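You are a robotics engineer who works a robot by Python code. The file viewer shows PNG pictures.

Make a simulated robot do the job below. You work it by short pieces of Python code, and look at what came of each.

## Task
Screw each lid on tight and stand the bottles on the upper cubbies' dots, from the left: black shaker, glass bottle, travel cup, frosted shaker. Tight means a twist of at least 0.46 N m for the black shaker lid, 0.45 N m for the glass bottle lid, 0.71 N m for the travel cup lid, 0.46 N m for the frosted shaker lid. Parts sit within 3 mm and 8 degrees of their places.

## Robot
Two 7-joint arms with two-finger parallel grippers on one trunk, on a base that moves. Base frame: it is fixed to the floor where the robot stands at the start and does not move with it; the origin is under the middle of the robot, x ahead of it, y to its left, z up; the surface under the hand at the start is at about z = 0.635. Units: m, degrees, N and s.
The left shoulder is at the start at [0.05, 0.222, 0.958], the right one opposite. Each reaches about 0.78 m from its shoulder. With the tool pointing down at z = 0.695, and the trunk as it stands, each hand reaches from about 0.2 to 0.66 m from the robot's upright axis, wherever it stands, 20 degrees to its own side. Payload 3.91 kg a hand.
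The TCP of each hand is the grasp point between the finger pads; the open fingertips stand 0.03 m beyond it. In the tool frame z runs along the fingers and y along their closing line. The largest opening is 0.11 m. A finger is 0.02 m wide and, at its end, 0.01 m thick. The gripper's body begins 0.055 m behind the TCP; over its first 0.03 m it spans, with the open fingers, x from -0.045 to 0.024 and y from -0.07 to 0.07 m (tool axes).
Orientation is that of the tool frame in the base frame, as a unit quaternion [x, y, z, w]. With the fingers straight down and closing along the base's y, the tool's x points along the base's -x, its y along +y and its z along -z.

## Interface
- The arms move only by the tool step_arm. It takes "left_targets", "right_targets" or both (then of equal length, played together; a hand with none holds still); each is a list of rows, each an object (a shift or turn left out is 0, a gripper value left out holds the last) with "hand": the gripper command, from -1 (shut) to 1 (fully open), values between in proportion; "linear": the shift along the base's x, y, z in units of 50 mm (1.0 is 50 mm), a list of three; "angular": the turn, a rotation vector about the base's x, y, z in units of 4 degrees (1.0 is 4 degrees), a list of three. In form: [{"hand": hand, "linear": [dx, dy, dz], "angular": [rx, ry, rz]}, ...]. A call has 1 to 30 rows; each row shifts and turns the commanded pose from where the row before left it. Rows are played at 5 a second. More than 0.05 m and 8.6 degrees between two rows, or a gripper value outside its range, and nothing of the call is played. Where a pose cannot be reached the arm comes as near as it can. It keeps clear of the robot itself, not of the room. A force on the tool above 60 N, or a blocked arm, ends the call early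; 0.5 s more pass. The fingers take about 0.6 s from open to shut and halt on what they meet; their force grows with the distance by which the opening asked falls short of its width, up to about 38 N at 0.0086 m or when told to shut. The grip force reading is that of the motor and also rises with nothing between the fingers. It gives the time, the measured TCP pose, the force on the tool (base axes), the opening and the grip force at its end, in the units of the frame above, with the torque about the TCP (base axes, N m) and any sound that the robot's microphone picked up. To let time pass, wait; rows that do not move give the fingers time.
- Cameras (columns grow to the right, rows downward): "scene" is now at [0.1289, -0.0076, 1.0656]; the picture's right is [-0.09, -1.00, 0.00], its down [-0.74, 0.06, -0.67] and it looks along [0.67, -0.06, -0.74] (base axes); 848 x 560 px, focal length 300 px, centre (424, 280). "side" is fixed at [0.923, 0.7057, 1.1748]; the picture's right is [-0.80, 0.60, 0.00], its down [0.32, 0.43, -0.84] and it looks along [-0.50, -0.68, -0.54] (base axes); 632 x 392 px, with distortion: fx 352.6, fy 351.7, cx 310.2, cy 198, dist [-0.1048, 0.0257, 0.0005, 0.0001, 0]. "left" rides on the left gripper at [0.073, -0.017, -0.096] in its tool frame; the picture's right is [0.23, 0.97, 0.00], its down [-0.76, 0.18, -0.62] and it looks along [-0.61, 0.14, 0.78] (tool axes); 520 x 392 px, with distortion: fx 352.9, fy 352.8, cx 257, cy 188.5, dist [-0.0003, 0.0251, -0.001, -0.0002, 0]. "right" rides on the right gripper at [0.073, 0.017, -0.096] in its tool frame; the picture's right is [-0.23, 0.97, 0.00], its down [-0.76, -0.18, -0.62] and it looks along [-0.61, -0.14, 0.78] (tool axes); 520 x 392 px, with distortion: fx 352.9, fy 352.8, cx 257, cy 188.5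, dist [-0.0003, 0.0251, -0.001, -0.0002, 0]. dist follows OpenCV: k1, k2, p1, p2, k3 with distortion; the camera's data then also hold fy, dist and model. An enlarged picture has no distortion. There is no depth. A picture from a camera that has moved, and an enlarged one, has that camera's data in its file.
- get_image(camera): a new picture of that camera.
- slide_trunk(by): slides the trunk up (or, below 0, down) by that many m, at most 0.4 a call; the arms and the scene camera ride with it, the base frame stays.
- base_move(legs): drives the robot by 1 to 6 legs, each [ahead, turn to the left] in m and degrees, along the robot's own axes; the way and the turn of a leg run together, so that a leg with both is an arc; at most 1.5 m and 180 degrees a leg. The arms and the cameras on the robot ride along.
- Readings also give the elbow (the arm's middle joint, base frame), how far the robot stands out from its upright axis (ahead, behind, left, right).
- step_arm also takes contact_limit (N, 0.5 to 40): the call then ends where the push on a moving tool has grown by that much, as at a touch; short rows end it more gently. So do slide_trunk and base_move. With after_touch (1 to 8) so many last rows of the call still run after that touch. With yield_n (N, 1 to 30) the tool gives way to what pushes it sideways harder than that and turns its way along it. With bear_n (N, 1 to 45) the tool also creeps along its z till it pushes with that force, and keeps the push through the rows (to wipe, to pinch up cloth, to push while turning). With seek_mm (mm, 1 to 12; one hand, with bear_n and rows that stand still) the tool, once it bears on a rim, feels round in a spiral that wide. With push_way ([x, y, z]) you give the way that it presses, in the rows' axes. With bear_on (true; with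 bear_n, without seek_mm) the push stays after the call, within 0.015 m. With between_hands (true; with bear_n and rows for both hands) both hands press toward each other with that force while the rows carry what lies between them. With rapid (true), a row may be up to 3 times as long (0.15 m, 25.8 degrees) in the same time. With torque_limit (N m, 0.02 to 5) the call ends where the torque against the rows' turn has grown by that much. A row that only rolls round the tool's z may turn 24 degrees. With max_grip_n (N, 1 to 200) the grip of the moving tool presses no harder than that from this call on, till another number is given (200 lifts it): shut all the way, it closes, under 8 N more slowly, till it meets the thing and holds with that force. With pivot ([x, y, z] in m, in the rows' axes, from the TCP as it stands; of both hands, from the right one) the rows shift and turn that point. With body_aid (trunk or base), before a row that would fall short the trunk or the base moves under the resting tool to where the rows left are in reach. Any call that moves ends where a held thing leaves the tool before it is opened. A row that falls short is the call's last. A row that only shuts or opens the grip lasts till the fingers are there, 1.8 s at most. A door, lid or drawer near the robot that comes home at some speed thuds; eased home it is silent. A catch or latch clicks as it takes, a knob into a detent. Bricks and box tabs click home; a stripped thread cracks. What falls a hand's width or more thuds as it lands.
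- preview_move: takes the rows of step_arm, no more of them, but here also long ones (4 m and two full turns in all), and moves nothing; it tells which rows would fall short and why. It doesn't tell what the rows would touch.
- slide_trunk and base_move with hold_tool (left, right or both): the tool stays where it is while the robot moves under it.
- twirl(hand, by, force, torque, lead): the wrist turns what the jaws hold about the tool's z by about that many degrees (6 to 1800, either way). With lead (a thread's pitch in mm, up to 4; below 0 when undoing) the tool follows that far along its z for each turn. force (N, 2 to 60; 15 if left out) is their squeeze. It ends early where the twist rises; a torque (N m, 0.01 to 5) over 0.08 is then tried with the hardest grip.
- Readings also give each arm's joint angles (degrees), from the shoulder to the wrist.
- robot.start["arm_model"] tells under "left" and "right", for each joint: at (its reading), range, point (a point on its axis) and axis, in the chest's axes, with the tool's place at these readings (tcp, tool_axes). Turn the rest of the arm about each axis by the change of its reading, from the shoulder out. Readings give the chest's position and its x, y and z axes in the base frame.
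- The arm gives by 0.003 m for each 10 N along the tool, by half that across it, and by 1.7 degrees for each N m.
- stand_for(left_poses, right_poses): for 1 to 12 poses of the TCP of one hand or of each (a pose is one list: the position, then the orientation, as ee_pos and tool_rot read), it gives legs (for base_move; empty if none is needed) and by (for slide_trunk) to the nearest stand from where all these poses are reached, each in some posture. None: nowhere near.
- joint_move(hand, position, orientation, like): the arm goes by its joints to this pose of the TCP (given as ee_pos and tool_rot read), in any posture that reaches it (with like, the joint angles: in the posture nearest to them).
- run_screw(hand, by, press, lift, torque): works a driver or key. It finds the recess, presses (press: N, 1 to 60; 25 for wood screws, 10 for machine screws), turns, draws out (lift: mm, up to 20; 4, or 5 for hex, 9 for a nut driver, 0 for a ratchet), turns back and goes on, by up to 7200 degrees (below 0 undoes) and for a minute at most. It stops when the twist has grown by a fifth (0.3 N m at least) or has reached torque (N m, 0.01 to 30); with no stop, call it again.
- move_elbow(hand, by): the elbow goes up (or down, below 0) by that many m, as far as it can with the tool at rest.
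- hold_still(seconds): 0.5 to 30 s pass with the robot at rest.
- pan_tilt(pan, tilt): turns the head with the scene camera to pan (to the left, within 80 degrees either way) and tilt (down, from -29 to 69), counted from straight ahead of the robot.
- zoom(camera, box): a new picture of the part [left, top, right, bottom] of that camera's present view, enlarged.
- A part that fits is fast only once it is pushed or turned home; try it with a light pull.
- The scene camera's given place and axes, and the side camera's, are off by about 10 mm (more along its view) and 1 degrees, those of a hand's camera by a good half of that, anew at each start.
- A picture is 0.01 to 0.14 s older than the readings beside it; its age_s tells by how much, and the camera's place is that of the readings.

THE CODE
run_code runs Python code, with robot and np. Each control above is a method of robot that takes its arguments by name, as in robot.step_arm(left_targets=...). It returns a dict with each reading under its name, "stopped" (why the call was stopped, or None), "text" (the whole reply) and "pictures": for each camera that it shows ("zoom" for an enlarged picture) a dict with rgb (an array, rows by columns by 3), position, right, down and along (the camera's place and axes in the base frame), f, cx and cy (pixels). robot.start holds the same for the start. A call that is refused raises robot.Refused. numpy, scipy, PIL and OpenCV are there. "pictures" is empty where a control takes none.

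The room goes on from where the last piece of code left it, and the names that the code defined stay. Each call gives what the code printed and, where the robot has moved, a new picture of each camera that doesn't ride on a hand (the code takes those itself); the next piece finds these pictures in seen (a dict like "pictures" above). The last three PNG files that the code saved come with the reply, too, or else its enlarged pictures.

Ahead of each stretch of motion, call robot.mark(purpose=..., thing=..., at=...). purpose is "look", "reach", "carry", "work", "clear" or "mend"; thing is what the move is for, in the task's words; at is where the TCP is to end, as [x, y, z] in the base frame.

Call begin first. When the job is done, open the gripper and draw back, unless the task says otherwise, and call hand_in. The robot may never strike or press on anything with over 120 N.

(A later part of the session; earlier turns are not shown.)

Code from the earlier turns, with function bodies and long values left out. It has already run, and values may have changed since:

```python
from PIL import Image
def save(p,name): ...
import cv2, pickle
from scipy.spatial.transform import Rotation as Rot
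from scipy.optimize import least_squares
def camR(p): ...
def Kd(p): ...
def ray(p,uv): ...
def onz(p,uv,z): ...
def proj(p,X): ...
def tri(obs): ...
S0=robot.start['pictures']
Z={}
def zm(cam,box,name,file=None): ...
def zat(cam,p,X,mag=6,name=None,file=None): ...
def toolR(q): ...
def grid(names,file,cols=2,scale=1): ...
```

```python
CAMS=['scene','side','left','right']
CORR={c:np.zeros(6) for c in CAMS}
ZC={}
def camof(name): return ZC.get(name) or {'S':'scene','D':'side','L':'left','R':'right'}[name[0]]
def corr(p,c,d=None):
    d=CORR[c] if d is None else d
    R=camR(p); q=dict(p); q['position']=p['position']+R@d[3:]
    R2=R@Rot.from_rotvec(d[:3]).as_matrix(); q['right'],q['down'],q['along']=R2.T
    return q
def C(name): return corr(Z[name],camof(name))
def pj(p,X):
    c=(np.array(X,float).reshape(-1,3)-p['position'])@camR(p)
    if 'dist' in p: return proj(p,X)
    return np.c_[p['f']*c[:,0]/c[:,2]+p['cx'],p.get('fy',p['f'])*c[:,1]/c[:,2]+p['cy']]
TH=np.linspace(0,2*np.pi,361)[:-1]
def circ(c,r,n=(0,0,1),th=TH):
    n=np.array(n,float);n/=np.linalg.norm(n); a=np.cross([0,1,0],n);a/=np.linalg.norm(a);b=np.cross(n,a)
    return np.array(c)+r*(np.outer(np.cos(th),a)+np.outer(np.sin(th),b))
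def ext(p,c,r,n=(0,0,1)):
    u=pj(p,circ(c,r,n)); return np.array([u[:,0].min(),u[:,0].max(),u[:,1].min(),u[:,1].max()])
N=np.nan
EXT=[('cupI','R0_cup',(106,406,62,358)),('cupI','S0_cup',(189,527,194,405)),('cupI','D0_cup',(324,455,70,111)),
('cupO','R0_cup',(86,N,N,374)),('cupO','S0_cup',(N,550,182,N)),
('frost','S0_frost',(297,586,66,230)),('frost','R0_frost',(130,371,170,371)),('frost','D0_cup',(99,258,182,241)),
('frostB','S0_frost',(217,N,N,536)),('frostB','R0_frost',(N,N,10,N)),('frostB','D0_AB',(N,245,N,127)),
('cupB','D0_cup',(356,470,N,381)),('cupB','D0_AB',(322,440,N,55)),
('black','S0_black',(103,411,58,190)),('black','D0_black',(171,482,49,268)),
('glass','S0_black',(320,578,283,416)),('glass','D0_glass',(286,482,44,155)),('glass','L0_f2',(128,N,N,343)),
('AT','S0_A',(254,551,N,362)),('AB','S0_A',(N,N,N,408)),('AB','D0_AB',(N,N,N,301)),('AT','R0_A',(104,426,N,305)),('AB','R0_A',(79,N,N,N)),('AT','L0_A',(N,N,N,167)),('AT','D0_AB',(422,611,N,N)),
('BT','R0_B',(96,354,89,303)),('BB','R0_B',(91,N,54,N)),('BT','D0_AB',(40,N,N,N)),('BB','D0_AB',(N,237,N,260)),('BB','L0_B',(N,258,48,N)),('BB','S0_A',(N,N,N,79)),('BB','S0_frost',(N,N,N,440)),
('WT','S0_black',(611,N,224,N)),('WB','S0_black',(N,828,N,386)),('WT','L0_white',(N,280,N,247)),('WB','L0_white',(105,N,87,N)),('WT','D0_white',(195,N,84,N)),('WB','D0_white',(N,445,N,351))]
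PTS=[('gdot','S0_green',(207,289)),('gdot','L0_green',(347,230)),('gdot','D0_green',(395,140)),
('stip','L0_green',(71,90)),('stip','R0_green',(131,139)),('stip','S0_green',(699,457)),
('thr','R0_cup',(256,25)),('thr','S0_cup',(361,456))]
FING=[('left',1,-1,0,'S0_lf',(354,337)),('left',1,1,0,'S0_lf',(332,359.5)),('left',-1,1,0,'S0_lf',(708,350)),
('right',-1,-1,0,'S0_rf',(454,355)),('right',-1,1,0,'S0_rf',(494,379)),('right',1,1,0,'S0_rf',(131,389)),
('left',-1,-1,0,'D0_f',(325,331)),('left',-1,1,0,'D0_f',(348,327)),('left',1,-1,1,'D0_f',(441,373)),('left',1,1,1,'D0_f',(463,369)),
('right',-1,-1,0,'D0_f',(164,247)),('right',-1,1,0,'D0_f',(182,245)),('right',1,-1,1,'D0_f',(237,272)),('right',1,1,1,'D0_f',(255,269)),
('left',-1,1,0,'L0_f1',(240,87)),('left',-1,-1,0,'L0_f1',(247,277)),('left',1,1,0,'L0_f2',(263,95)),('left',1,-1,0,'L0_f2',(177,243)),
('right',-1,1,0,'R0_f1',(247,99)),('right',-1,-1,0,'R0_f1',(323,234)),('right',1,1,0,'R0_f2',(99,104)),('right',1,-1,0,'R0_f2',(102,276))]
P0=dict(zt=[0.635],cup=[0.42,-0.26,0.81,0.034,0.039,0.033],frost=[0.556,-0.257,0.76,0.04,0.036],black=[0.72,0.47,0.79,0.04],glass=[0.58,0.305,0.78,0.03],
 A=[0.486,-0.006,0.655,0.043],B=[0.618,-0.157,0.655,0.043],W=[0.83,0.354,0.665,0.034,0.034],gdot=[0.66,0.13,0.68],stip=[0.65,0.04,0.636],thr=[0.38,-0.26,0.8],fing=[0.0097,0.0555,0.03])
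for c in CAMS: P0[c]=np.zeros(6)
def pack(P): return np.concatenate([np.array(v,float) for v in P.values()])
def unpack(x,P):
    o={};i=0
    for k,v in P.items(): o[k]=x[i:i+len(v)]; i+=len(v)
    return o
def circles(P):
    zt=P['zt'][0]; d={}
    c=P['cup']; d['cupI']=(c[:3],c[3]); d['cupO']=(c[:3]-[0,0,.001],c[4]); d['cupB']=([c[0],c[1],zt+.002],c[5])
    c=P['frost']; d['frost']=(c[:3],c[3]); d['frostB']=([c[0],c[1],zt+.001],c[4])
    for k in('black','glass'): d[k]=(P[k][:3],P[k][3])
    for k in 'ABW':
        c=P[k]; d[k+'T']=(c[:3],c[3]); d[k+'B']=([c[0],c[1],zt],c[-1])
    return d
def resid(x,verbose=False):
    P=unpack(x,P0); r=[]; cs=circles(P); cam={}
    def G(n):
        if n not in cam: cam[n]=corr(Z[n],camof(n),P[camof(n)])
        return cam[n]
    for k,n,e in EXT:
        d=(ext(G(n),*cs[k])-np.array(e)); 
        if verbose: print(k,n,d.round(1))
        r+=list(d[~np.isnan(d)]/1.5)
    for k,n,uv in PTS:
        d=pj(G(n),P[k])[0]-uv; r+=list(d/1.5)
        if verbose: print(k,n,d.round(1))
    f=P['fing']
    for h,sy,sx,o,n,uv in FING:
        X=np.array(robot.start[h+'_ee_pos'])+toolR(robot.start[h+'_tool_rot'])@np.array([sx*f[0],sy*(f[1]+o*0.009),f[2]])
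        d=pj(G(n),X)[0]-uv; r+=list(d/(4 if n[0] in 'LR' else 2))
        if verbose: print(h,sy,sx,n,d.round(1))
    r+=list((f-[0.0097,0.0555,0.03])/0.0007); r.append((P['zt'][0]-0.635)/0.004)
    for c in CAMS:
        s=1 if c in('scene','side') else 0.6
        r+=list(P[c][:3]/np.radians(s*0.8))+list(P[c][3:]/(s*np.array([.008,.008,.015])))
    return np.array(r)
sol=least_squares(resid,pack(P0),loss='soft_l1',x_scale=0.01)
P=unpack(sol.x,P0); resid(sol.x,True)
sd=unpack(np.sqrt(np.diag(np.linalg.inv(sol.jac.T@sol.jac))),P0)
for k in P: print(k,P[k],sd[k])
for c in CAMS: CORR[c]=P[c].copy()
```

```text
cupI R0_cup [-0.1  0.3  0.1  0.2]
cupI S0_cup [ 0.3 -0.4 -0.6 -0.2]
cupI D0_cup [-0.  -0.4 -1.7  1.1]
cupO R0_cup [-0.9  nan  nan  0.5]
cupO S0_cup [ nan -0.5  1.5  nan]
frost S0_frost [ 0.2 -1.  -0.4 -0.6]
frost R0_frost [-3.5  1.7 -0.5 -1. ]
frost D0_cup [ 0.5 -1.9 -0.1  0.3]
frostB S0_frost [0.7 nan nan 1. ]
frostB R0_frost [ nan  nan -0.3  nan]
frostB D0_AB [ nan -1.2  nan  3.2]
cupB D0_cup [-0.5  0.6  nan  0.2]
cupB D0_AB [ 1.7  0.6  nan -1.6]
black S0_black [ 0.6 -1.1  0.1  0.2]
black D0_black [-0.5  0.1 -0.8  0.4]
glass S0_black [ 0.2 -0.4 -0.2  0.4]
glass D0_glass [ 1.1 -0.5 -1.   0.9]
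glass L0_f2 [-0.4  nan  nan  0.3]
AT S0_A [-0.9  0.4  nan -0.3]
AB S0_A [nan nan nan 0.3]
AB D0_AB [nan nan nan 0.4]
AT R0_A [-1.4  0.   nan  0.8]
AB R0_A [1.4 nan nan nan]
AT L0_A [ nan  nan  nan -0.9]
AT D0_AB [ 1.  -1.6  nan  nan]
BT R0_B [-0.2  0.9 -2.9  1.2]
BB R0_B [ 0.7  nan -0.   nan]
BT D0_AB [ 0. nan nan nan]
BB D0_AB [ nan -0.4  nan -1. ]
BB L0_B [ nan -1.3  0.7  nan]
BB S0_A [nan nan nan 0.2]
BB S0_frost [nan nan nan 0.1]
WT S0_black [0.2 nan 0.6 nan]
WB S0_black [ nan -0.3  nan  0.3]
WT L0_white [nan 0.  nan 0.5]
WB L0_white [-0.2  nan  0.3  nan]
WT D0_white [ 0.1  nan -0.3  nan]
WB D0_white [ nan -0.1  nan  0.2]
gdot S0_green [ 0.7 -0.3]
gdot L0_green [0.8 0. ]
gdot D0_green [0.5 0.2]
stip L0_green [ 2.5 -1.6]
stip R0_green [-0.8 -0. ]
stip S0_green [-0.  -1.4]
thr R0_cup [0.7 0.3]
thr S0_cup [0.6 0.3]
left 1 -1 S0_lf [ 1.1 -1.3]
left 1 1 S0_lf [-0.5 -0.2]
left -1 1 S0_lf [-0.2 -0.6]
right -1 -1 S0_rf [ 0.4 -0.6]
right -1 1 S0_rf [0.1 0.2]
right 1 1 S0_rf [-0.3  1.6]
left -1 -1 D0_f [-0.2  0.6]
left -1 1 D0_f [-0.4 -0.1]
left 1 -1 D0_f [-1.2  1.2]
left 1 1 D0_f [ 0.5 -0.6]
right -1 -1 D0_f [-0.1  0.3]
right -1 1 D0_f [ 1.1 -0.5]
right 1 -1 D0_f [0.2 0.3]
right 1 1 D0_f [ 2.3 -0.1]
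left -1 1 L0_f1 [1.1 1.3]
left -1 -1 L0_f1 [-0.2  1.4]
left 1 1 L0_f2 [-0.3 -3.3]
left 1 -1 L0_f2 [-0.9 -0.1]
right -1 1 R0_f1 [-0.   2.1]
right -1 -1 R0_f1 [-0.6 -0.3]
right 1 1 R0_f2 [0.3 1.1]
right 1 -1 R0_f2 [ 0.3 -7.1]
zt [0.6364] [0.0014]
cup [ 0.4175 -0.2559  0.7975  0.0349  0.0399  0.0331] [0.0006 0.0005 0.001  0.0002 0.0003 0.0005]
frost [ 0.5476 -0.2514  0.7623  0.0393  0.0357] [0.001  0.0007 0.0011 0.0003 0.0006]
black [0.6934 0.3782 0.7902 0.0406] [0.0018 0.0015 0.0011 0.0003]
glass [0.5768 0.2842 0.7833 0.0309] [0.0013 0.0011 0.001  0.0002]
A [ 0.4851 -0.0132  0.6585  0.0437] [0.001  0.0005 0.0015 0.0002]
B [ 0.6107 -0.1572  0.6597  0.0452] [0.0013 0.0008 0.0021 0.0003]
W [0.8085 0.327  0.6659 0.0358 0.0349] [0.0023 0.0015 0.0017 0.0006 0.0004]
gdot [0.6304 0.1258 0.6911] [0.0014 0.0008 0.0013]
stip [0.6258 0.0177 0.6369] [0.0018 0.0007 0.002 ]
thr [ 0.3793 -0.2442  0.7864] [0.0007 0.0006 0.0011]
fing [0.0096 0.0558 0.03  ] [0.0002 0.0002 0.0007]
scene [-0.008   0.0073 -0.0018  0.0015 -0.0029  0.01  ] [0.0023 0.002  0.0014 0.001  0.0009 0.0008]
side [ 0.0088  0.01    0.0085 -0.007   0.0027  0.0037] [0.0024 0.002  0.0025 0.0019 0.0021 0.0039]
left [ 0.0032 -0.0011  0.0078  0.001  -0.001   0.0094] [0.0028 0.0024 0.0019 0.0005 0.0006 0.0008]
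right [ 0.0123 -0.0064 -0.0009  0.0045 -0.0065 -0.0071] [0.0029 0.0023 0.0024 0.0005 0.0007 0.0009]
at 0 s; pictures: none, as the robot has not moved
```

```python
def gam(n,g=0.5):
    a=Z[n]['rgb'] if isinstance(n,str) else n
    return (255*(a/255.)**g).astype(np.uint8)
zm('scene',[420,195,561,288],'S0_B')
zm('side',[262,285,367,350],'D0_blackB')
grid([gam('S0_A'),gam('S0_B')],'z1.png',1)
grid([gam('D0_black'),gam('D0_blackB'),gam('D0_AB'),gam('D0_cup',1)],'z2.png',2)
zm('right',[195,120,282,185],'R0_frost6'); zm('right',[195,145,282,210],'R0_frost6b'); zm('right',[283,118,370,183],'R0_B6'); zm('right',[388,12,475,77],'R0_A6')
grid([gam('R0_frost6',1.5),gam('R0_frost6b',1.5),gam('R0_B6'),gam('R0_A6')],'z3.png',2,1.3)
```

```text
at 0 s; pictures: z1.png, z2.png, z3.png
```

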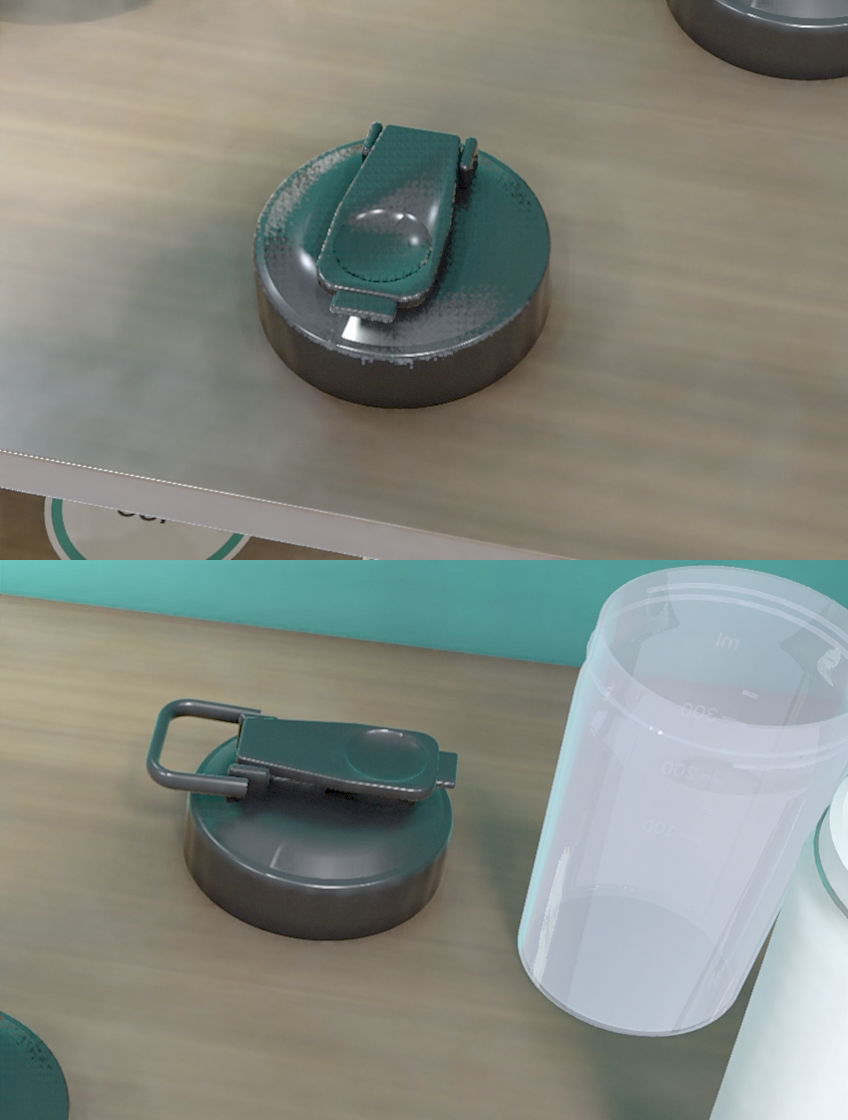

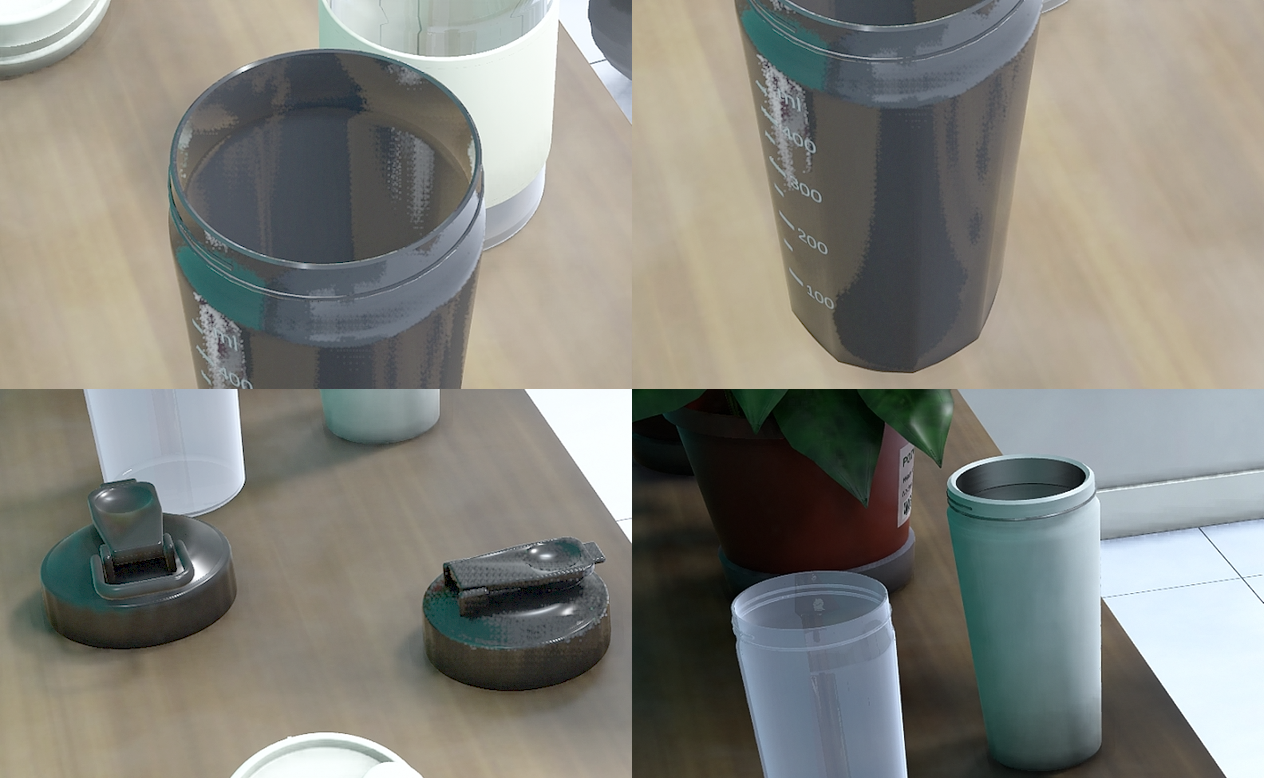

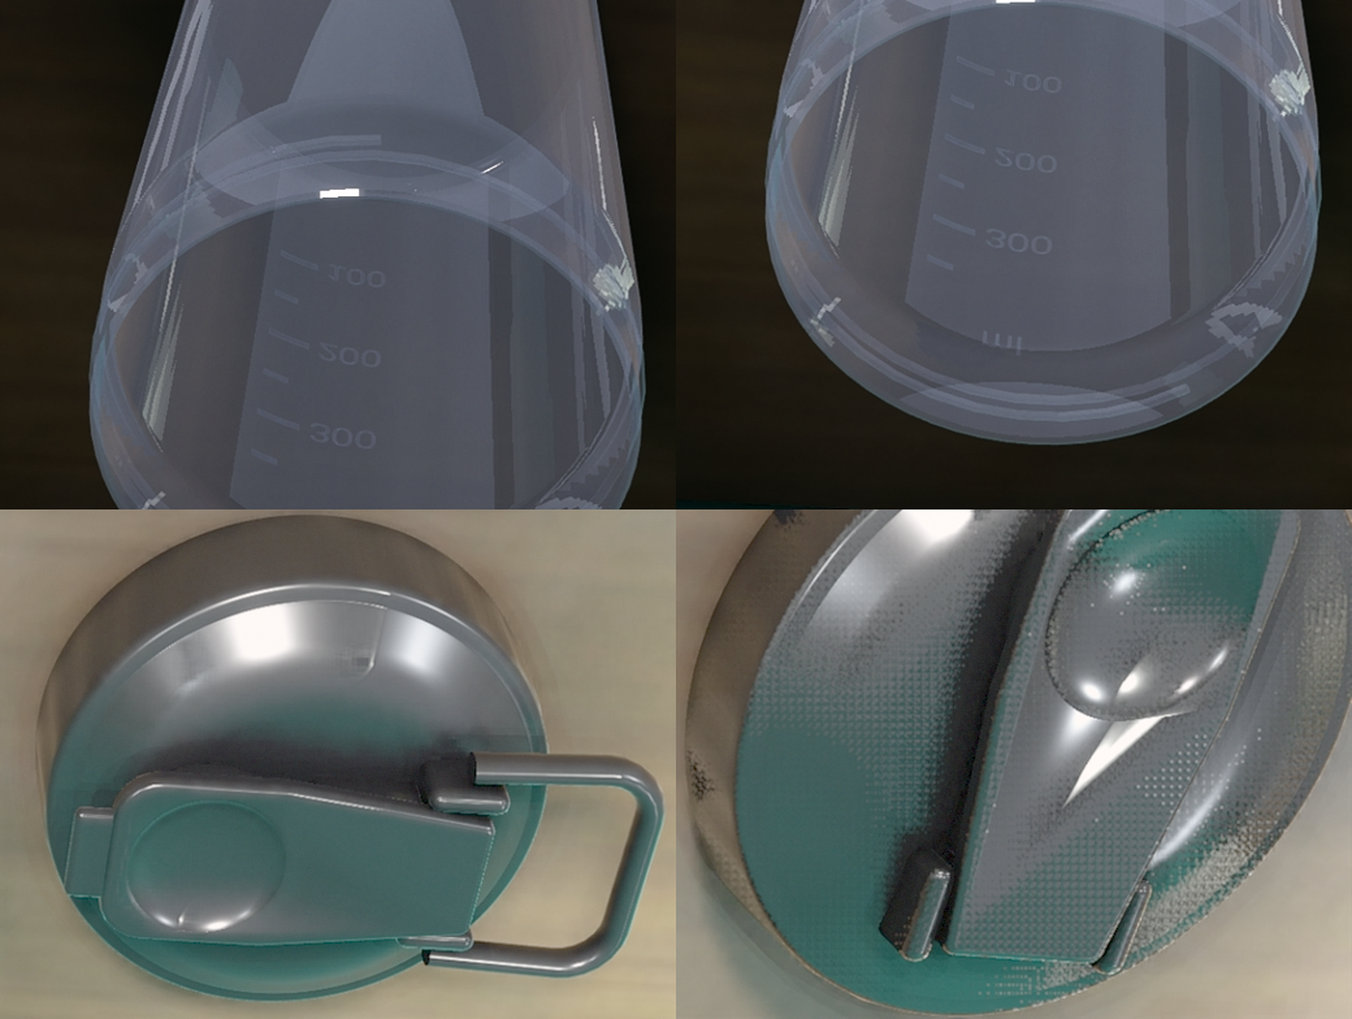

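```python
TH2=np.linspace(0,2*np.pi,721)
def dcirc(p,c,r,n,uv):
    u=pj(p,circ(c,r,n,TH2)); uv=np.array(uv,float).reshape(-1,2)
    a=u[:-1];b=u[1:];d=b-a;L=(d**2).sum(1)
    out=[]
    for q in uv:
        t=np.clip(((q-a)*d).sum(1)/L,0,1); e=q-(a+t[:,None]*d); k=np.argmin((e**2).sum(1))
        out.append((d[k,0]*e[k,1]-d[k,1]*e[k,0])/np.sqrt(L[k]))
    return np.array(out)
GT={'S0_green':[(116,315),(135,272),(180,228),(240,186),(300,153),(370,135),(405,143)],
'L0_green':[(412,245),(400,283),(370,318),(320,344),(275,350),(235,341),(208,318)],
'D0_green':[(330,74),(280,85),(240,113),(218,155),(380,89)]}
GB={'S0_green':[(240,477),(300,467),(360,441),(420,402),(470,355),(205,470)],
'L0_green':[(310,119),(270,123),(230,139),(200,162),(350,127),(380,152)],
'D0_green':[(325,313),(380,299),(270,297),(420,263),(440,225),(225,258)]}
def gmodel(x):
    n=np.array([x[3],x[4],1.]);n/=np.linalg.norm(n); return x[:3],n,x[5],x[6],x[7]
def gres(x):
    c,n,h,rt,rb=gmodel(x); r=[]
    for k in GT: r+=list(dcirc(C(k),c+n*h,rt,n,GT[k]))+list(dcirc(C(k),c,rb,n,GB[k]))
    return np.array(r)
s=least_squares(gres,[0.65,0.11,0.65,0,0.35,0.035,0.04,0.043],x_scale=0.01,loss='soft_l1'); gx=s.x
print(gmodel(gx),gres(gx).round(1)); print(np.degrees(np.arccos(gmodel(gx)[1][2])))
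def over(n,cs,g=1,pts=None,p=None):
    p=C(n) if p is None else p
    im=gam(p['rgb'],g).copy()
    for c in cs:
        u=pj(p,circ(*c))
        for q in u[::4]: 
            if np.all(np.abs(q)<5000): cv2.circle(im,(int(round(q[0]*16)),int(round(q[1]*16))),10,(255,0,0),-1,cv2.LINE_AA,4)
    if pts is not None:
        for q in pj(p,pts):
            if np.all(np.abs(q)<5000): cv2.drawMarker(im,(int(round(q[0])),int(round(q[1]))),(255,255,0),cv2.MARKER_CROSS,10,1)
    return im
c,n,h,rt,rb=gmodel(gx)
grid([over(k,[(c,rb,n),(c+n*h,rt,n)]) for k in ['S0_green','L0_green','D0_green','R0_green']],'z1.png')
b=P['black'];f=P['frost'];zt=P['zt'][0]
grid([over(k,[(b[:3],b[3]),(b[:3]-[0,0,.02],.043),([b[0],b[1],zt],.035)],0.6) for k in ['S0_black','D0_black','D0_blackB']]+[over('S0_frost',[(f[:3],f[3]),(f[:3]-[0,0,.02],.0417),([f[0],f[1],zt],.0357)])],'z2.png')
grid([over(k,[(f[:3],f[3]),(f[:3]-[0,0,.02],.0417),([f[0],f[1],zt],.0357)]) for k in ['R0_frost6','R0_frost6b','D0_cup']]+[over('R0_B6',[(P['B'][:3],P['B'][3]),([*P['B'][:2],zt],P['B'][3])],.5)],'z3.png')
```

```text
(array([0.6514, 0.1027, 0.6523]), array([0.1302, 0.3808, 0.9154]), np.float64(0.036427019079828135), np.float64(0.04077994424199281), np.float64(0.04415750694811702)) [-0.7  0.7 -1.3 -2.2  0.3  0.7  0.1 -0.5  0.2  0.2  0.1 -0.2  1.3 -0.1 -0.2  2.1  2.7  1.7  0.7  1.4 -0.7  0.1  0.5  0.3 -0.1  0.6  0.1 -1.3 -1.
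 -0.2 -2.9  0.4 -0.2 -3.7 -2.1  1.7 -1.4]
23.73056159676006
at 0 s; pictures: z1.png, z2.png, z3.png
```

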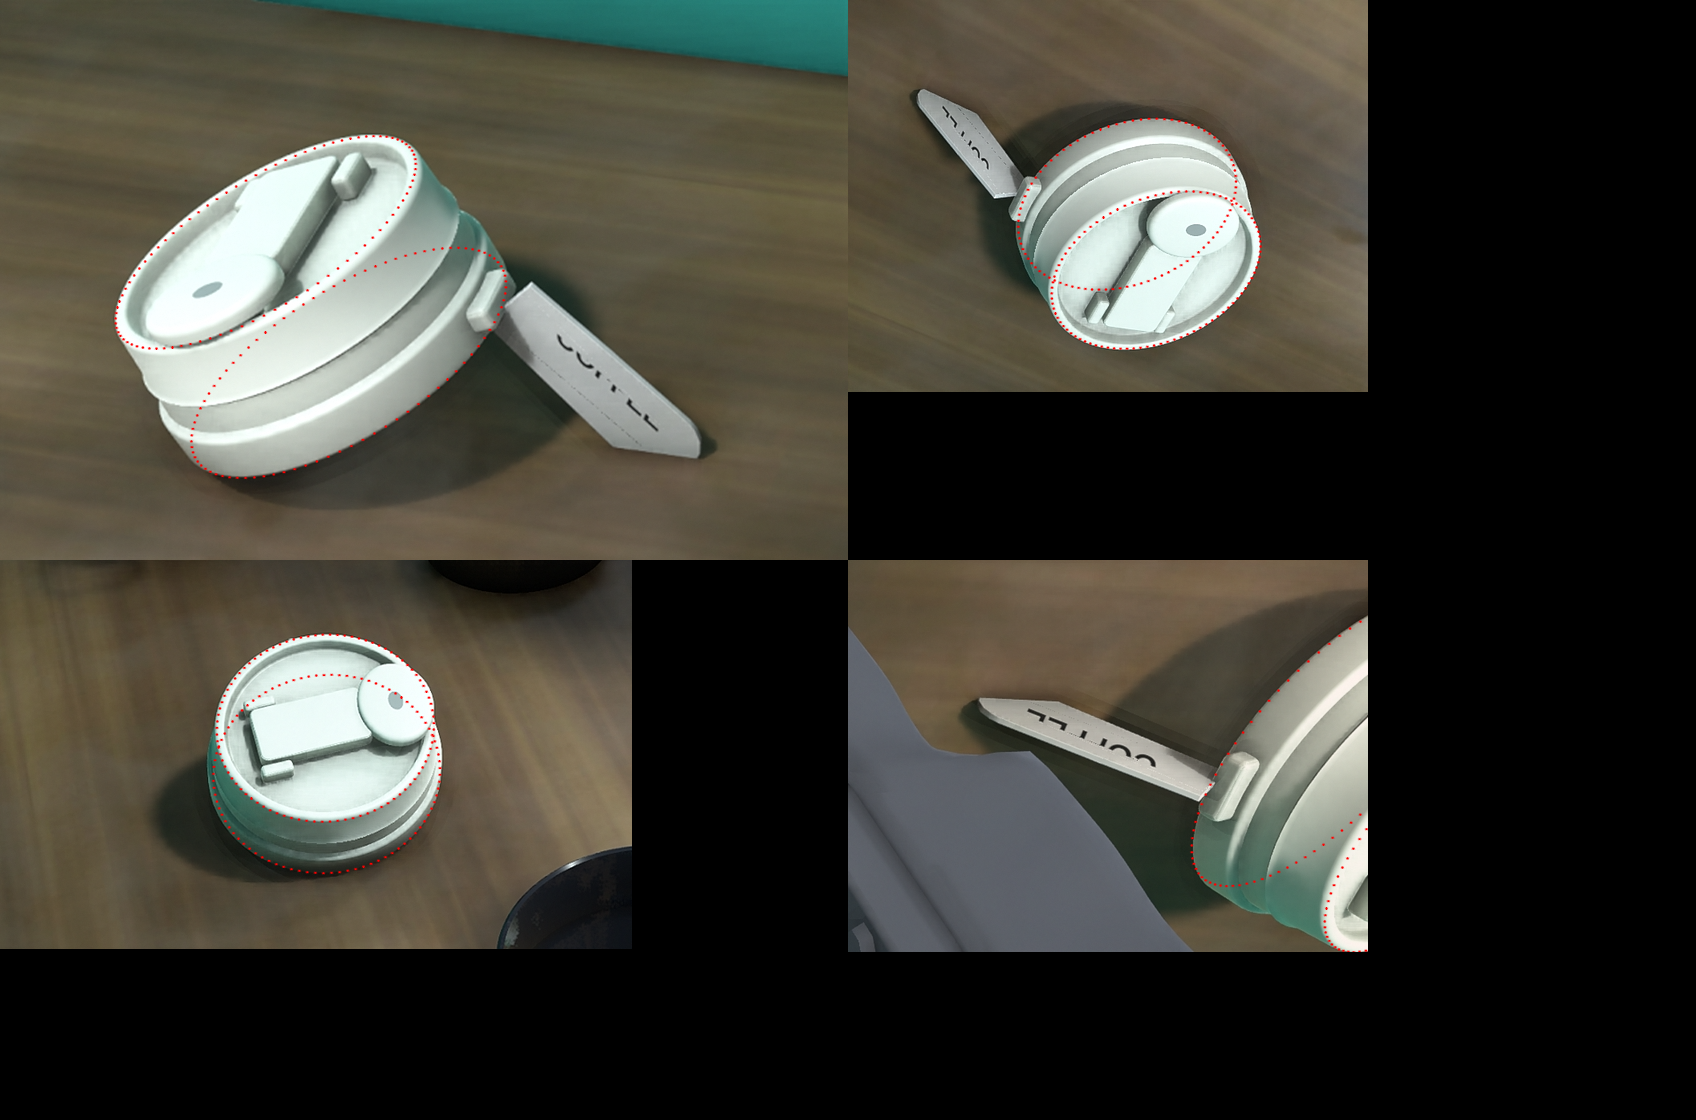

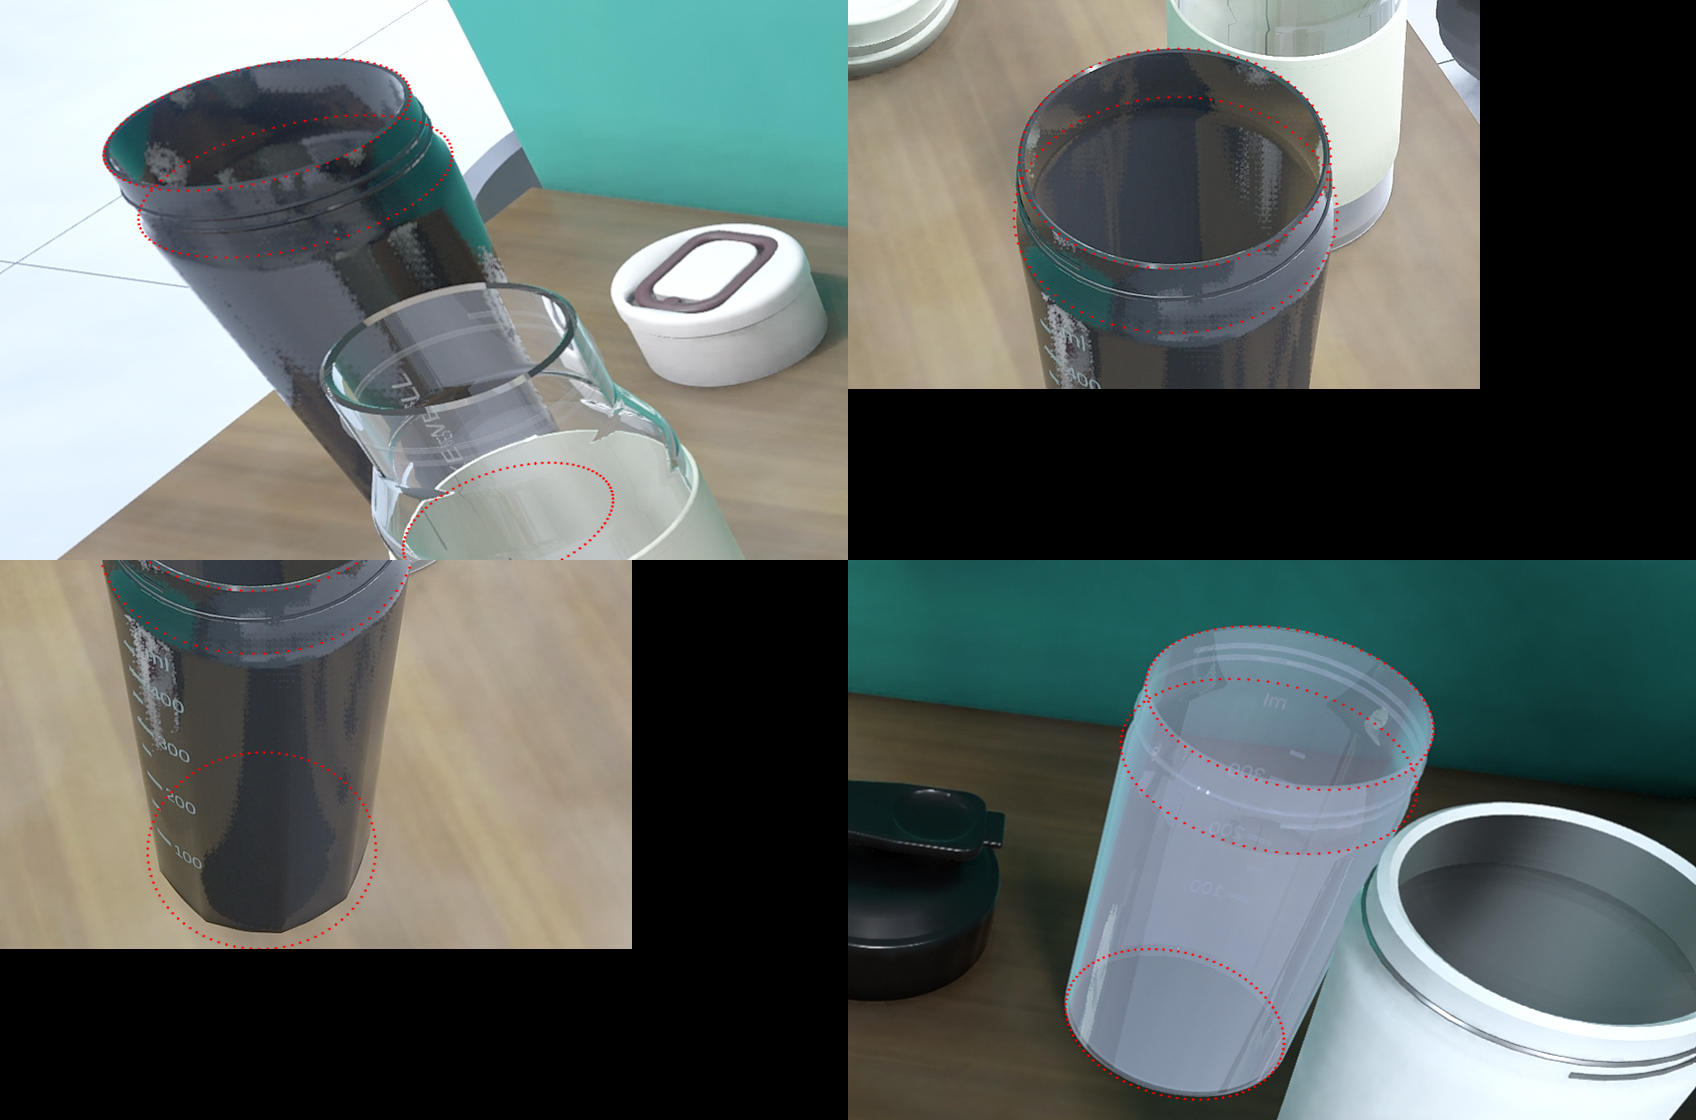

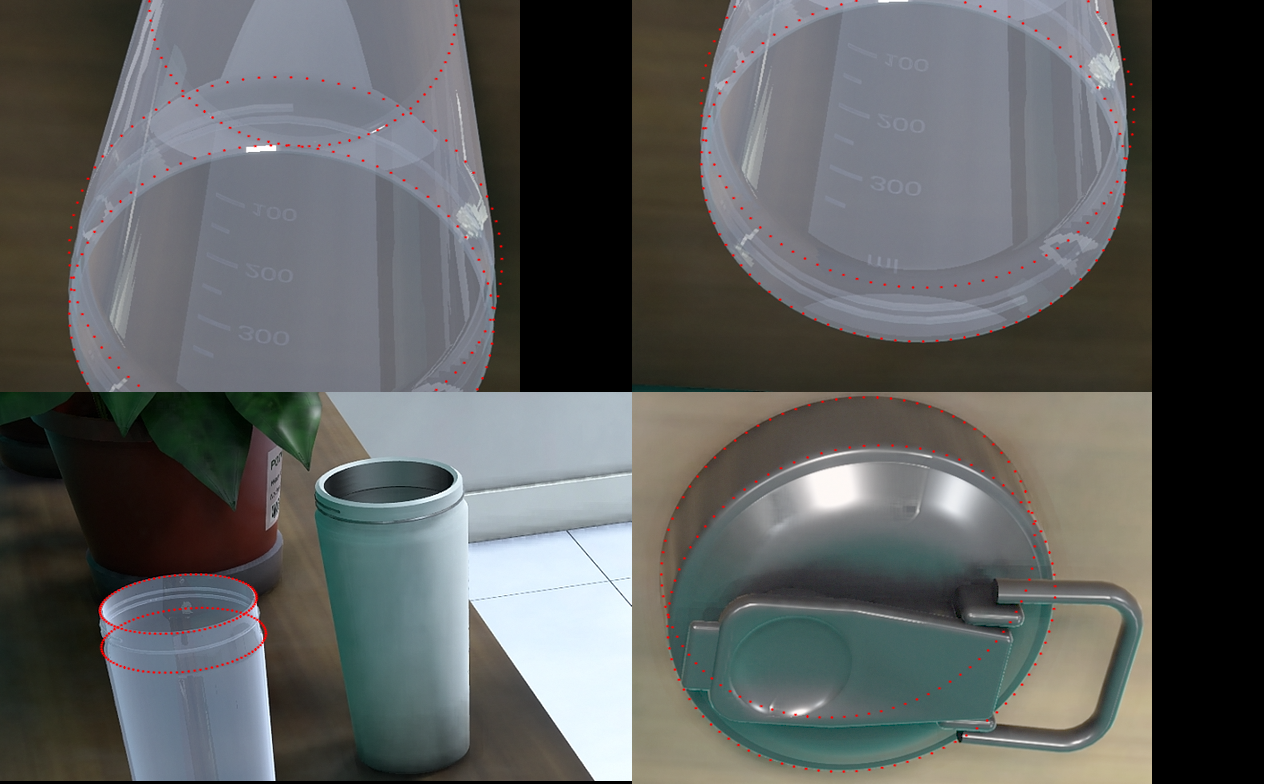

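```python
zm('scene',[90,255,330,414],'S0_c1','z1.png'); zm('scene',[260,300,500,459],'S0_c2','z2.png')
zm('side',[300,60,520,320],'D0_legs','z3.png')
scC=corr(S0['scene'],'scene'); sdC=corr(S0['side'],'side')
print(onz(scC,[(104,275),(450,341),(668,383),(846,419)],zt), onz(scC,[(229,177),(440,204),(690,236)],zt))
print(onz(sdC,[(429,373),(269,140),(181,390),(168,150)],zt))
```

```text
[[ 0.5781  0.5606  0.6364]
 [ 0.3805 -0.0762  0.6364]
 [ 0.2846 -0.383   0.6364]
 [ 0.2164 -0.5925  0.6364]] [[ 0.932   0.4478  0.6364]
 [ 0.7606 -0.1075  0.6364]
 [ 0.5957 -0.6414  0.6364]]
[[ 0.5825  0.5652  0.6364]
 [ 0.2745 -0.4183  0.6364]
 [ 0.9136  0.3481  0.6364]
 [ 0.6235 -0.5767  0.6364]]
at 0 s; pictures: z1.png, z2.png, z3.png
```

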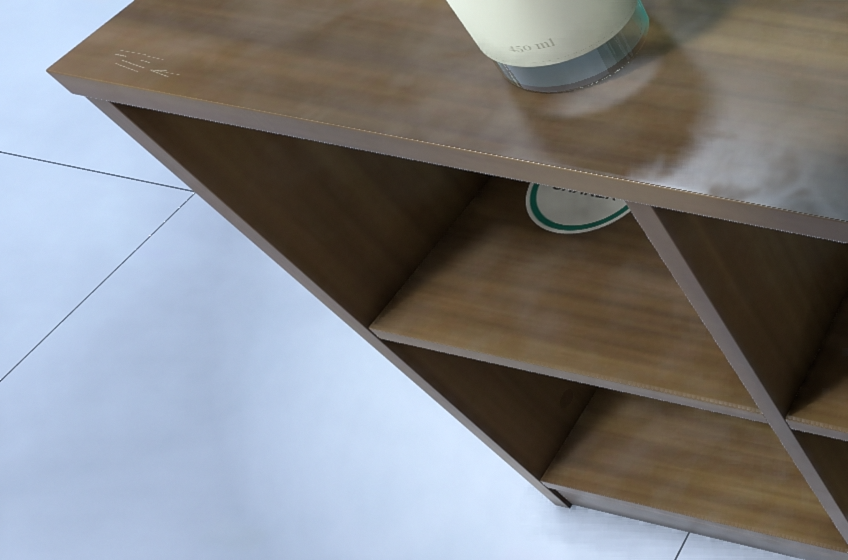

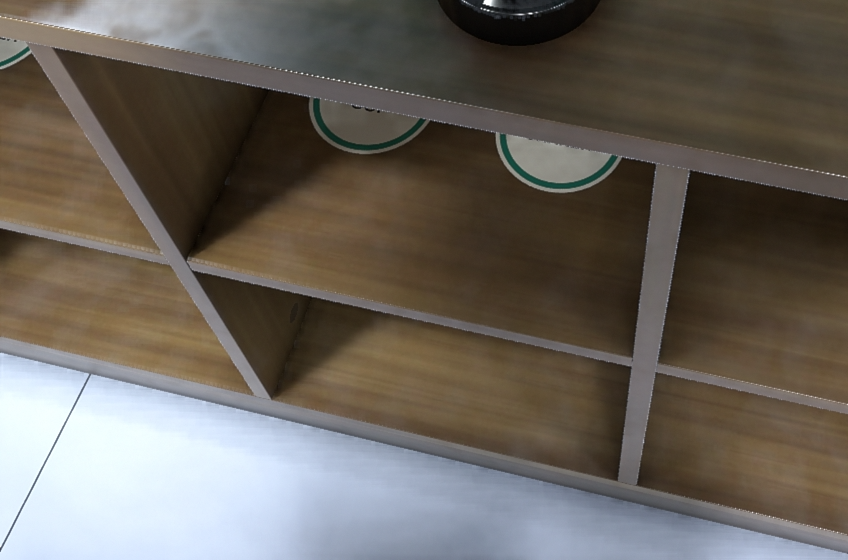

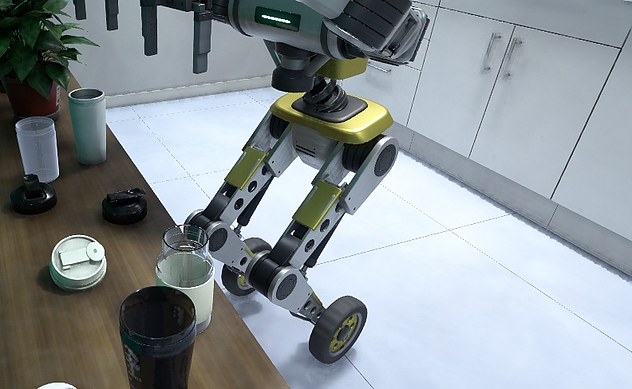

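```python
c1=C('S0_c1');c2=C('S0_c2')
fe=np.r_[onz(c1,[(48,70),(640,181),(847,218)],zt),onz(c2,[(0,16),(847,173)],zt),onz(scC,[(668,381),(846,418)],zt)]
print(fe)
d=np.linalg.svd(fe[:,:2]-fe[:,:2].mean(0))[2][0]; d*=np.sign(d[1])
V=np.array([d[0],d[1],0]);U=np.array([d[1],-d[0],0]); PSI=np.degrees(np.arctan2(U[1],U[0]))
print(U,V,PSI, fe@U, fe@V)
def uv(X): X=np.array(X,float); return np.stack([X@U,X@V,X[...,2]],-1)
def xyz(u,v,z): return u*U+v*V+np.array([0,0,z])
def onu(p,px,u0):
    v=ray(p,px); t=(u0-p['position']@U)/(v@U); return p['position']+v*t[:,None]
uf=(fe@U).mean()
for du in (0,0.01,0.02):
    print('du',du)
    print('top underside',uv(onu(c1,[(72,92)],uf)),uv(onu(c2,[(847,199)],uf)))
    print('side',uv(onu(c1,[(86,97),(112,103),(370,328),(542,482),(565,506),(629,203),(653,207),(762,413)],uf+du)))
    print('c2',uv(onu(c2,[(28,44),(52,48),(187,259),(633,358),(657,164),(689,170),(620,483),(640,485),(256,396),(272,399)],uf+du)))
print('wall',uv(onz(scC,[(229,177),(440,204),(690,236)],zt)))
for k in ['cup','frost','black','glass','A','B','W']: print(k,uv(P[k][:3]))
print('green',uv(gx[:3]),uv(gmodel(gx)[1]))
print('knee L',tri([(scC,(340,520)),(C('D0_legs'),(268,278))]),'knee R',tri([(scC,(485,508)),(C('D0_legs'),(200,228))]))
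print('wheel', onz(C('D0_legs'),[(345,331)],0.09))
```

```text
[[ 0.5786  0.5623  0.6364]
 [ 0.4753  0.2256  0.6364]
 [ 0.4441  0.1207  0.6364]
 [ 0.4811  0.2471  0.6364]
 [ 0.3595 -0.1527  0.6364]
 [ 0.2875 -0.3849  0.6364]
 [ 0.2176 -0.5939  0.6364]]
[ 0.9549 -0.2968  0.    ] [0.2968 0.9549 0.    ] -17.266134495353388 [0.3857 0.3869 0.3883 0.3861 0.3886 0.3888 0.384 ] [ 0.7087  0.3565  0.2471  0.3788 -0.0391 -0.2822 -0.5025]
du 0
top underside [[0.3869 0.7135 0.6159]] [[ 0.3869 -0.043   0.6167]]
side [[0.3869 0.7064 0.6134]
 [0.3869 0.6901 0.6123]
 [0.3869 0.6876 0.3613]
 [0.3869 0.6914 0.0683]
 [0.3869 0.6979 0.0037]
 [0.3869 0.3724 0.6129]
 [0.3869 0.3585 0.6136]
 [0.3869 0.3756 0.3637]]
c2 [[0.3869 0.3737 0.6129]
 [0.3869 0.3598 0.6136]
 [0.3869 0.3575 0.365 ]
 [0.3869 0.0454 0.3634]
 [0.3869 0.0453 0.615 ]
 [0.3869 0.0301 0.6152]
 [0.3869 0.0434 0.0706]
 [0.3869 0.0264 0.0788]
 [0.3869 0.3758 0.0732]
 [0.3869 0.3599 0.0757]]
du 0.01
top underside [[0.3869 0.7135 0.6159]] [[ 0.3869 -0.043   0.6167]]
side [[ 0.3969  0.7331  0.5957]
 [ 0.3969  0.7161  0.5946]
 [ 0.3969  0.7136  0.3336]
 [ 0.3969  0.7175  0.029 ]
 [ 0.3969  0.7243 -0.0381]
 [ 0.3969  0.3859  0.5952]
 [ 0.3969  0.3715  0.5959]
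 [ 0.3969  0.3892  0.3361]]
c2 [[0.3969 0.3872 0.5952]
 [0.3969 0.3728 0.5959]
 [0.3969 0.3704 0.3375]
 [0.3969 0.0459 0.3358]
 [0.3969 0.0458 0.5974]
 [0.3969 0.03   0.5976]
 [0.3969 0.0439 0.0314]
 [0.3969 0.0262 0.0399]
 [0.3969 0.3894 0.0342]
 [0.3969 0.3729 0.0367]]
du 0.02
top underside [[0.3869 0.7135 0.6159]] [[ 0.3869 -0.043   0.6167]]
side [[ 0.4069  0.7599  0.578 ]
 [ 0.4069  0.7422  0.5769]
 [ 0.4069  0.7396  0.3059]
 [ 0.4069  0.7436 -0.0103]
 [ 0.4069  0.7507 -0.08  ]
 [ 0.4069  0.3994  0.5775]
 [ 0.4069  0.3844  0.5782]
 [ 0.4069  0.4028  0.3085]]
c2 [[ 0.4069  0.4008  0.5775]
 [ 0.4069  0.3858  0.5782]
 [ 0.4069  0.3833  0.31  ]
 [ 0.4069  0.0465  0.3082]
 [ 0.4069  0.0464  0.5798]
 [ 0.4069  0.03    0.58  ]
 [ 0.4069  0.0444 -0.0077]
 [ 0.4069  0.026   0.0011]
 [ 0.4069  0.403  -0.0049]
 [ 0.4069  0.3859 -0.0023]]
wall [[ 0.7571  0.7043  0.6364]
 [ 0.7582  0.1231  0.6364]
 [ 0.7592 -0.4357  0.6364]]
cup [ 0.4747 -0.1204  0.7975]
frost [ 0.5975 -0.0775  0.7623]
black [0.5499 0.5669 0.7902]
glass [0.4664 0.4426 0.7833]
A [0.4671 0.1314 0.6585]
B [0.6298 0.0312 0.6597]
W [0.675  0.5522 0.6659]
green [0.5916 0.2914 0.6523] [0.0113 0.4023 0.9154]
knee L (array([0.186 , 0.1245, 0.4067]), [0.0008885361824077698, 0.0008885361824077291]) knee R (array([ 0.1805, -0.1251,  0.4107]), [0.001619941524064811, 0.0016199415240647711])
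wheel [-0.1211  0.1855  0.09  ]
at 0 s; pictures: none, as the robot has not moved
```

```python
zs=0.364
def fitflat(p,pts,z,r=None):
    X=onz(p,pts,z)[:,:2]
    f=lambda x:np.linalg.norm(X-x[:2],axis=1)-(x[2] if r is None else r)
    s=least_squares(f,[*(X.mean(0)+0.02*U[:2]),0.05]); return np.r_[s.x[:2],z],s.x[2],np.abs(s.fun).max()
for n,p,pts in [('d1',c1,[(529,184),(526,203),(537,223),(565,233),(600,228),(628,214)]),('d3',c2,[(310,99),(312,122),(330,144),(362,153),(400,145),(428,123)]),('d4',c2,[(496,134),(502,162),(525,184),(558,192),(597,182),(620,160)])]:
    c,r,e=fitflat(p,pts,zs); print(n,uv(c),r,e)
AM=robot.start['arm_model']
def fk(h,q,full=False):
    m=AM[h]; R=np.eye(3); t=np.zeros(3); pts=[];axs=[]
    for i in range(7):
        a=np.array(m['axis'][i]);a=a/np.linalg.norm(a);p=np.array(m['point'][i])
        pts.append(R@p+t);axs.append(R@a)
        Ri=Rot.from_rotvec(a*np.radians(q[i]-m['at'][i])).as_matrix()
        t=t+R@(p-Ri@p); R=R@Ri
    T=R@np.array(m['tcp'])+t; TR=R@np.array(m['tool_axes']).T
    return (T,TR,np.array(pts),np.array(axs)) if full else (T,TR)
for h in AM:
    T,TR,pts,axs=fk(h,AM[h]['at'],True); print(np.linalg.norm(pts[3]-pts[1]),np.linalg.norm(pts[5]-pts[3]),np.linalg.norm(T-pts[5]))
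    print(fk(h,[0,0,0,0,0,0,0],True))
```

```text
d1 [0.5416 0.6023 0.364 ] 0.05132292658667305 9.909153982726876e-05
d3 [0.5399 0.2765 0.364 ] 0.04940090775754503 0.0004386777028023009
d4 [0.5396 0.1283 0.364 ] 0.04920162695788243 0.0004387876023602619
0.2983346107980098 0.2886321187948424 0.19
(array([ 0.0501,  0.2223, -0.7756]), array([[-1.    , -0.0001, -0.    ],
       [-0.0001,  1.    ,  0.    ],
       [ 0.    ,  0.    , -1.    ]]), array([[ 0.05  ,  0.1578,  0.    ],
       [ 0.05  ,  0.2222,  0.    ],
       [ 0.05  ,  0.2222, -0.0893],
       [ 0.07  ,  0.2223, -0.2977],
       [ 0.0501,  0.2223, -0.3898],
       [ 0.0501,  0.2223, -0.5856],
       [ 0.0501,  0.2223, -0.6406]]), array([[ 0.    , -1.    ,  0.    ],
       [ 1.    ,  0.    ,  0.    ],
       [ 0.0001, -0.0001,  1.    ],
       [ 0.    , -1.    , -0.0001],
       [ 0.0001, -0.0001,  1.    ],
       [ 0.0001, -1.    , -0.    ],
       [ 0.    , -0.    ,  1.    ]]))
0.29832497381211653 0.288703048130774 0.19
(array([ 0.05  , -0.2223, -0.7757]), array([[-1.    , -0.0001,  0.0001],
       [-0.0001,  1.    , -0.    ],
       [-0.0001, -0.    , -1.    ]]), array([[ 0.05  , -0.1578,  0.    ],
       [ 0.05  , -0.2222,  0.    ],
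       [ 0.05  , -0.2223, -0.0893],
       [ 0.07  , -0.2223, -0.2977],
       [ 0.05  , -0.2223, -0.3898],
       [ 0.05  , -0.2224, -0.5857],
       [ 0.05  , -0.2224, -0.6407]]), array([[ 0.    , -1.    ,  0.    ],
       [-1.    ,  0.    , -0.0001],
       [ 0.    , -0.0001, -1.    ],
       [-0.    , -1.    ,  0.    ],
       [ 0.0001, -0.    , -1.    ],
       [-0.    , -1.    ,  0.    ],
       [ 0.0001, -0.    , -1.    ]]))
at 0 s; pictures: none, as the robot has not moved
```

```python
def ony(p,px,y):
    v=ray(p,px); t=(y-p['position'][1])/v[:,1]; return p['position']+v*t[:,None]
dl=C('D0_legs')
for y in (0.165,0.18,0.2,0.23): print(y,ony(dl,[(385,160),(286,288),(345,331)],y).round(3).tolist())
# strap
c,n,h,rt,rb=gmodel(gx)
for nm,o in dict(rootU=[('S0_green',(532,283)),('R0_green',(352,240)),('L0_green',(146,198))],rootL=[('S0_green',(611,446)),('R0_green',(209,142)),('L0_green',(112,104))],tip=[('S0_green',(699,457)),('R0_green',(131,139)),('L0_green',(71,90))],tip2=[('S0_green',(697,425)),('R0_green',(141,161)),('L0_green',(71,107))],lug=[('S0_green',(490,298)),('R0_green',(384,226)),('L0_green',(177,198))]).items():
    X,e=tri([(C(k),q) for k,q in o]); dd=X-c; a=dd@n; print(nm,uv(X),np.round(e,4),'axial',round(a,4),'radial',round(np.linalg.norm(dd-a*n),4), uv(dd-a*n))
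def Rside(yaw,beta):
    # tool frame: fingers along cabinet yaw, dipped by beta, camera up
    a=np.radians(PSI+yaw);b=np.radians(beta)
    z=np.array([np.cos(a)*np.cos(b),np.sin(a)*np.cos(b),-np.sin(b)]); x=np.array([np.cos(a)*np.sin(b),np.sin(a)*np.sin(b),np.cos(b)])
    return np.stack([x,np.cross(z,x),z],1)
def Rdown(camaz,n=(0,0,1)):
    # fingers along -n; camera side (tool x) toward cabinet azimuth camaz
    z=-np.array(n,float);z/=np.linalg.norm(z); a=np.radians(PSI+camaz); x=np.array([np.cos(a),np.sin(a),0]); x-=z*(x@z); x/=np.linalg.norm(x)
    return np.stack([x,np.cross(z,x),z],1)
def Q(R): return Rot.from_matrix(R).as_quat()
def pose(p,R): return [*map(float,p),*map(float,Q(R))]
for hand,vd,yaw in [('right',0.2765,25),('right',0.128,0),('left',0.602,0),('left',0.46,-15)]:
    R=Rside(yaw,10); t=np.tan(np.radians(yaw))
    ps=[pose(xyz(0.53-d,vd-(d+0.01)*t,0.425),R) for d in (0,0.11,0.22)]
    r=robot.stand_for(**{hand+'_poses':ps}); print(hand,vd,{k:v for k,v in r.items() if k!='pictures'})
```

```text
0.165 [[-0.14, 0.165, 0.631], [0.169, 0.165, 0.395], [-0.163, 0.165, 0.047]]
0.18 [[-0.11, 0.18, 0.646], [0.19, 0.18, 0.417], [-0.132, 0.18, 0.078]]
0.2 [[-0.07, 0.2, 0.666], [0.218, 0.2, 0.446], [-0.092, 0.2, 0.12]]
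0.23 [[-0.011, 0.23, 0.697], [0.261, 0.23, 0.489], [-0.03, 0.23, 0.183]]
rootU [0.593  0.2402 0.6832] [0.0003 0.0003 0.0004] axial 0.0077 radial 0.0594 [ 0.0014 -0.0543  0.0239]
rootL [0.5871 0.2199 0.643 ] [0.0032 0.0014 0.0025] axial -0.0374 radial 0.0619 [-0.004  -0.0565  0.0249]
tip [0.5924 0.2024 0.6373] [0.0006 0.0003 0.0008] axial -0.0495 radial 0.0754 [ 0.0014 -0.0691  0.0303]
tip2 [0.5959 0.2042 0.6435] [0.0005 0.0005 0.0005] axial -0.0431 radial 0.0765 [ 0.0048 -0.0699  0.0307]
lug [0.5911 0.2505 0.6781] [0.0001 0.0001 0.0001] axial 0.0072 radial 0.0479 [-0.0005 -0.0438  0.0193]
right 0.2765 {'stopped': None, 'text': 'legs: [[0.0, -90.0], [-0.375, 0.0], [0.0, 90.0]]\nby: -0.2', 'legs': [[0.0, -90.0], [-0.375, 0.0], [0.0, 90.0]], 'by': -0.2}
right 0.128 {'stopped': None, 'text': 'legs: [[0.0, -90.0], [-0.375, 0.0], [0.0, 90.0]]\nby: -0.2', 'legs': [[0.0, -90.0], [-0.375, 0.0], [0.0, 90.0]], 'by': -0.2}
left 0.602 {'stopped': None, 'text': 'legs: [[0.0, 56.3], [0.2704, 0.0], [0.0, -56.3]]\nby: -0.2', 'legs': [[0.0, 56.3], [0.2704, 0.0], [0.0, -56.3]], 'by': -0.2}
left 0.46 {'stopped': None, 'text': 'legs: [[0.0, 45.0], [0.1061, 0.0], [0.0, -45.0]]\nby: -0.2', 'legs': [[0.0, 45.0], [0.1061, 0.0], [0.0, -45.0]], 'by': -0.2}
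at 0 s; pictures: scene, side
```

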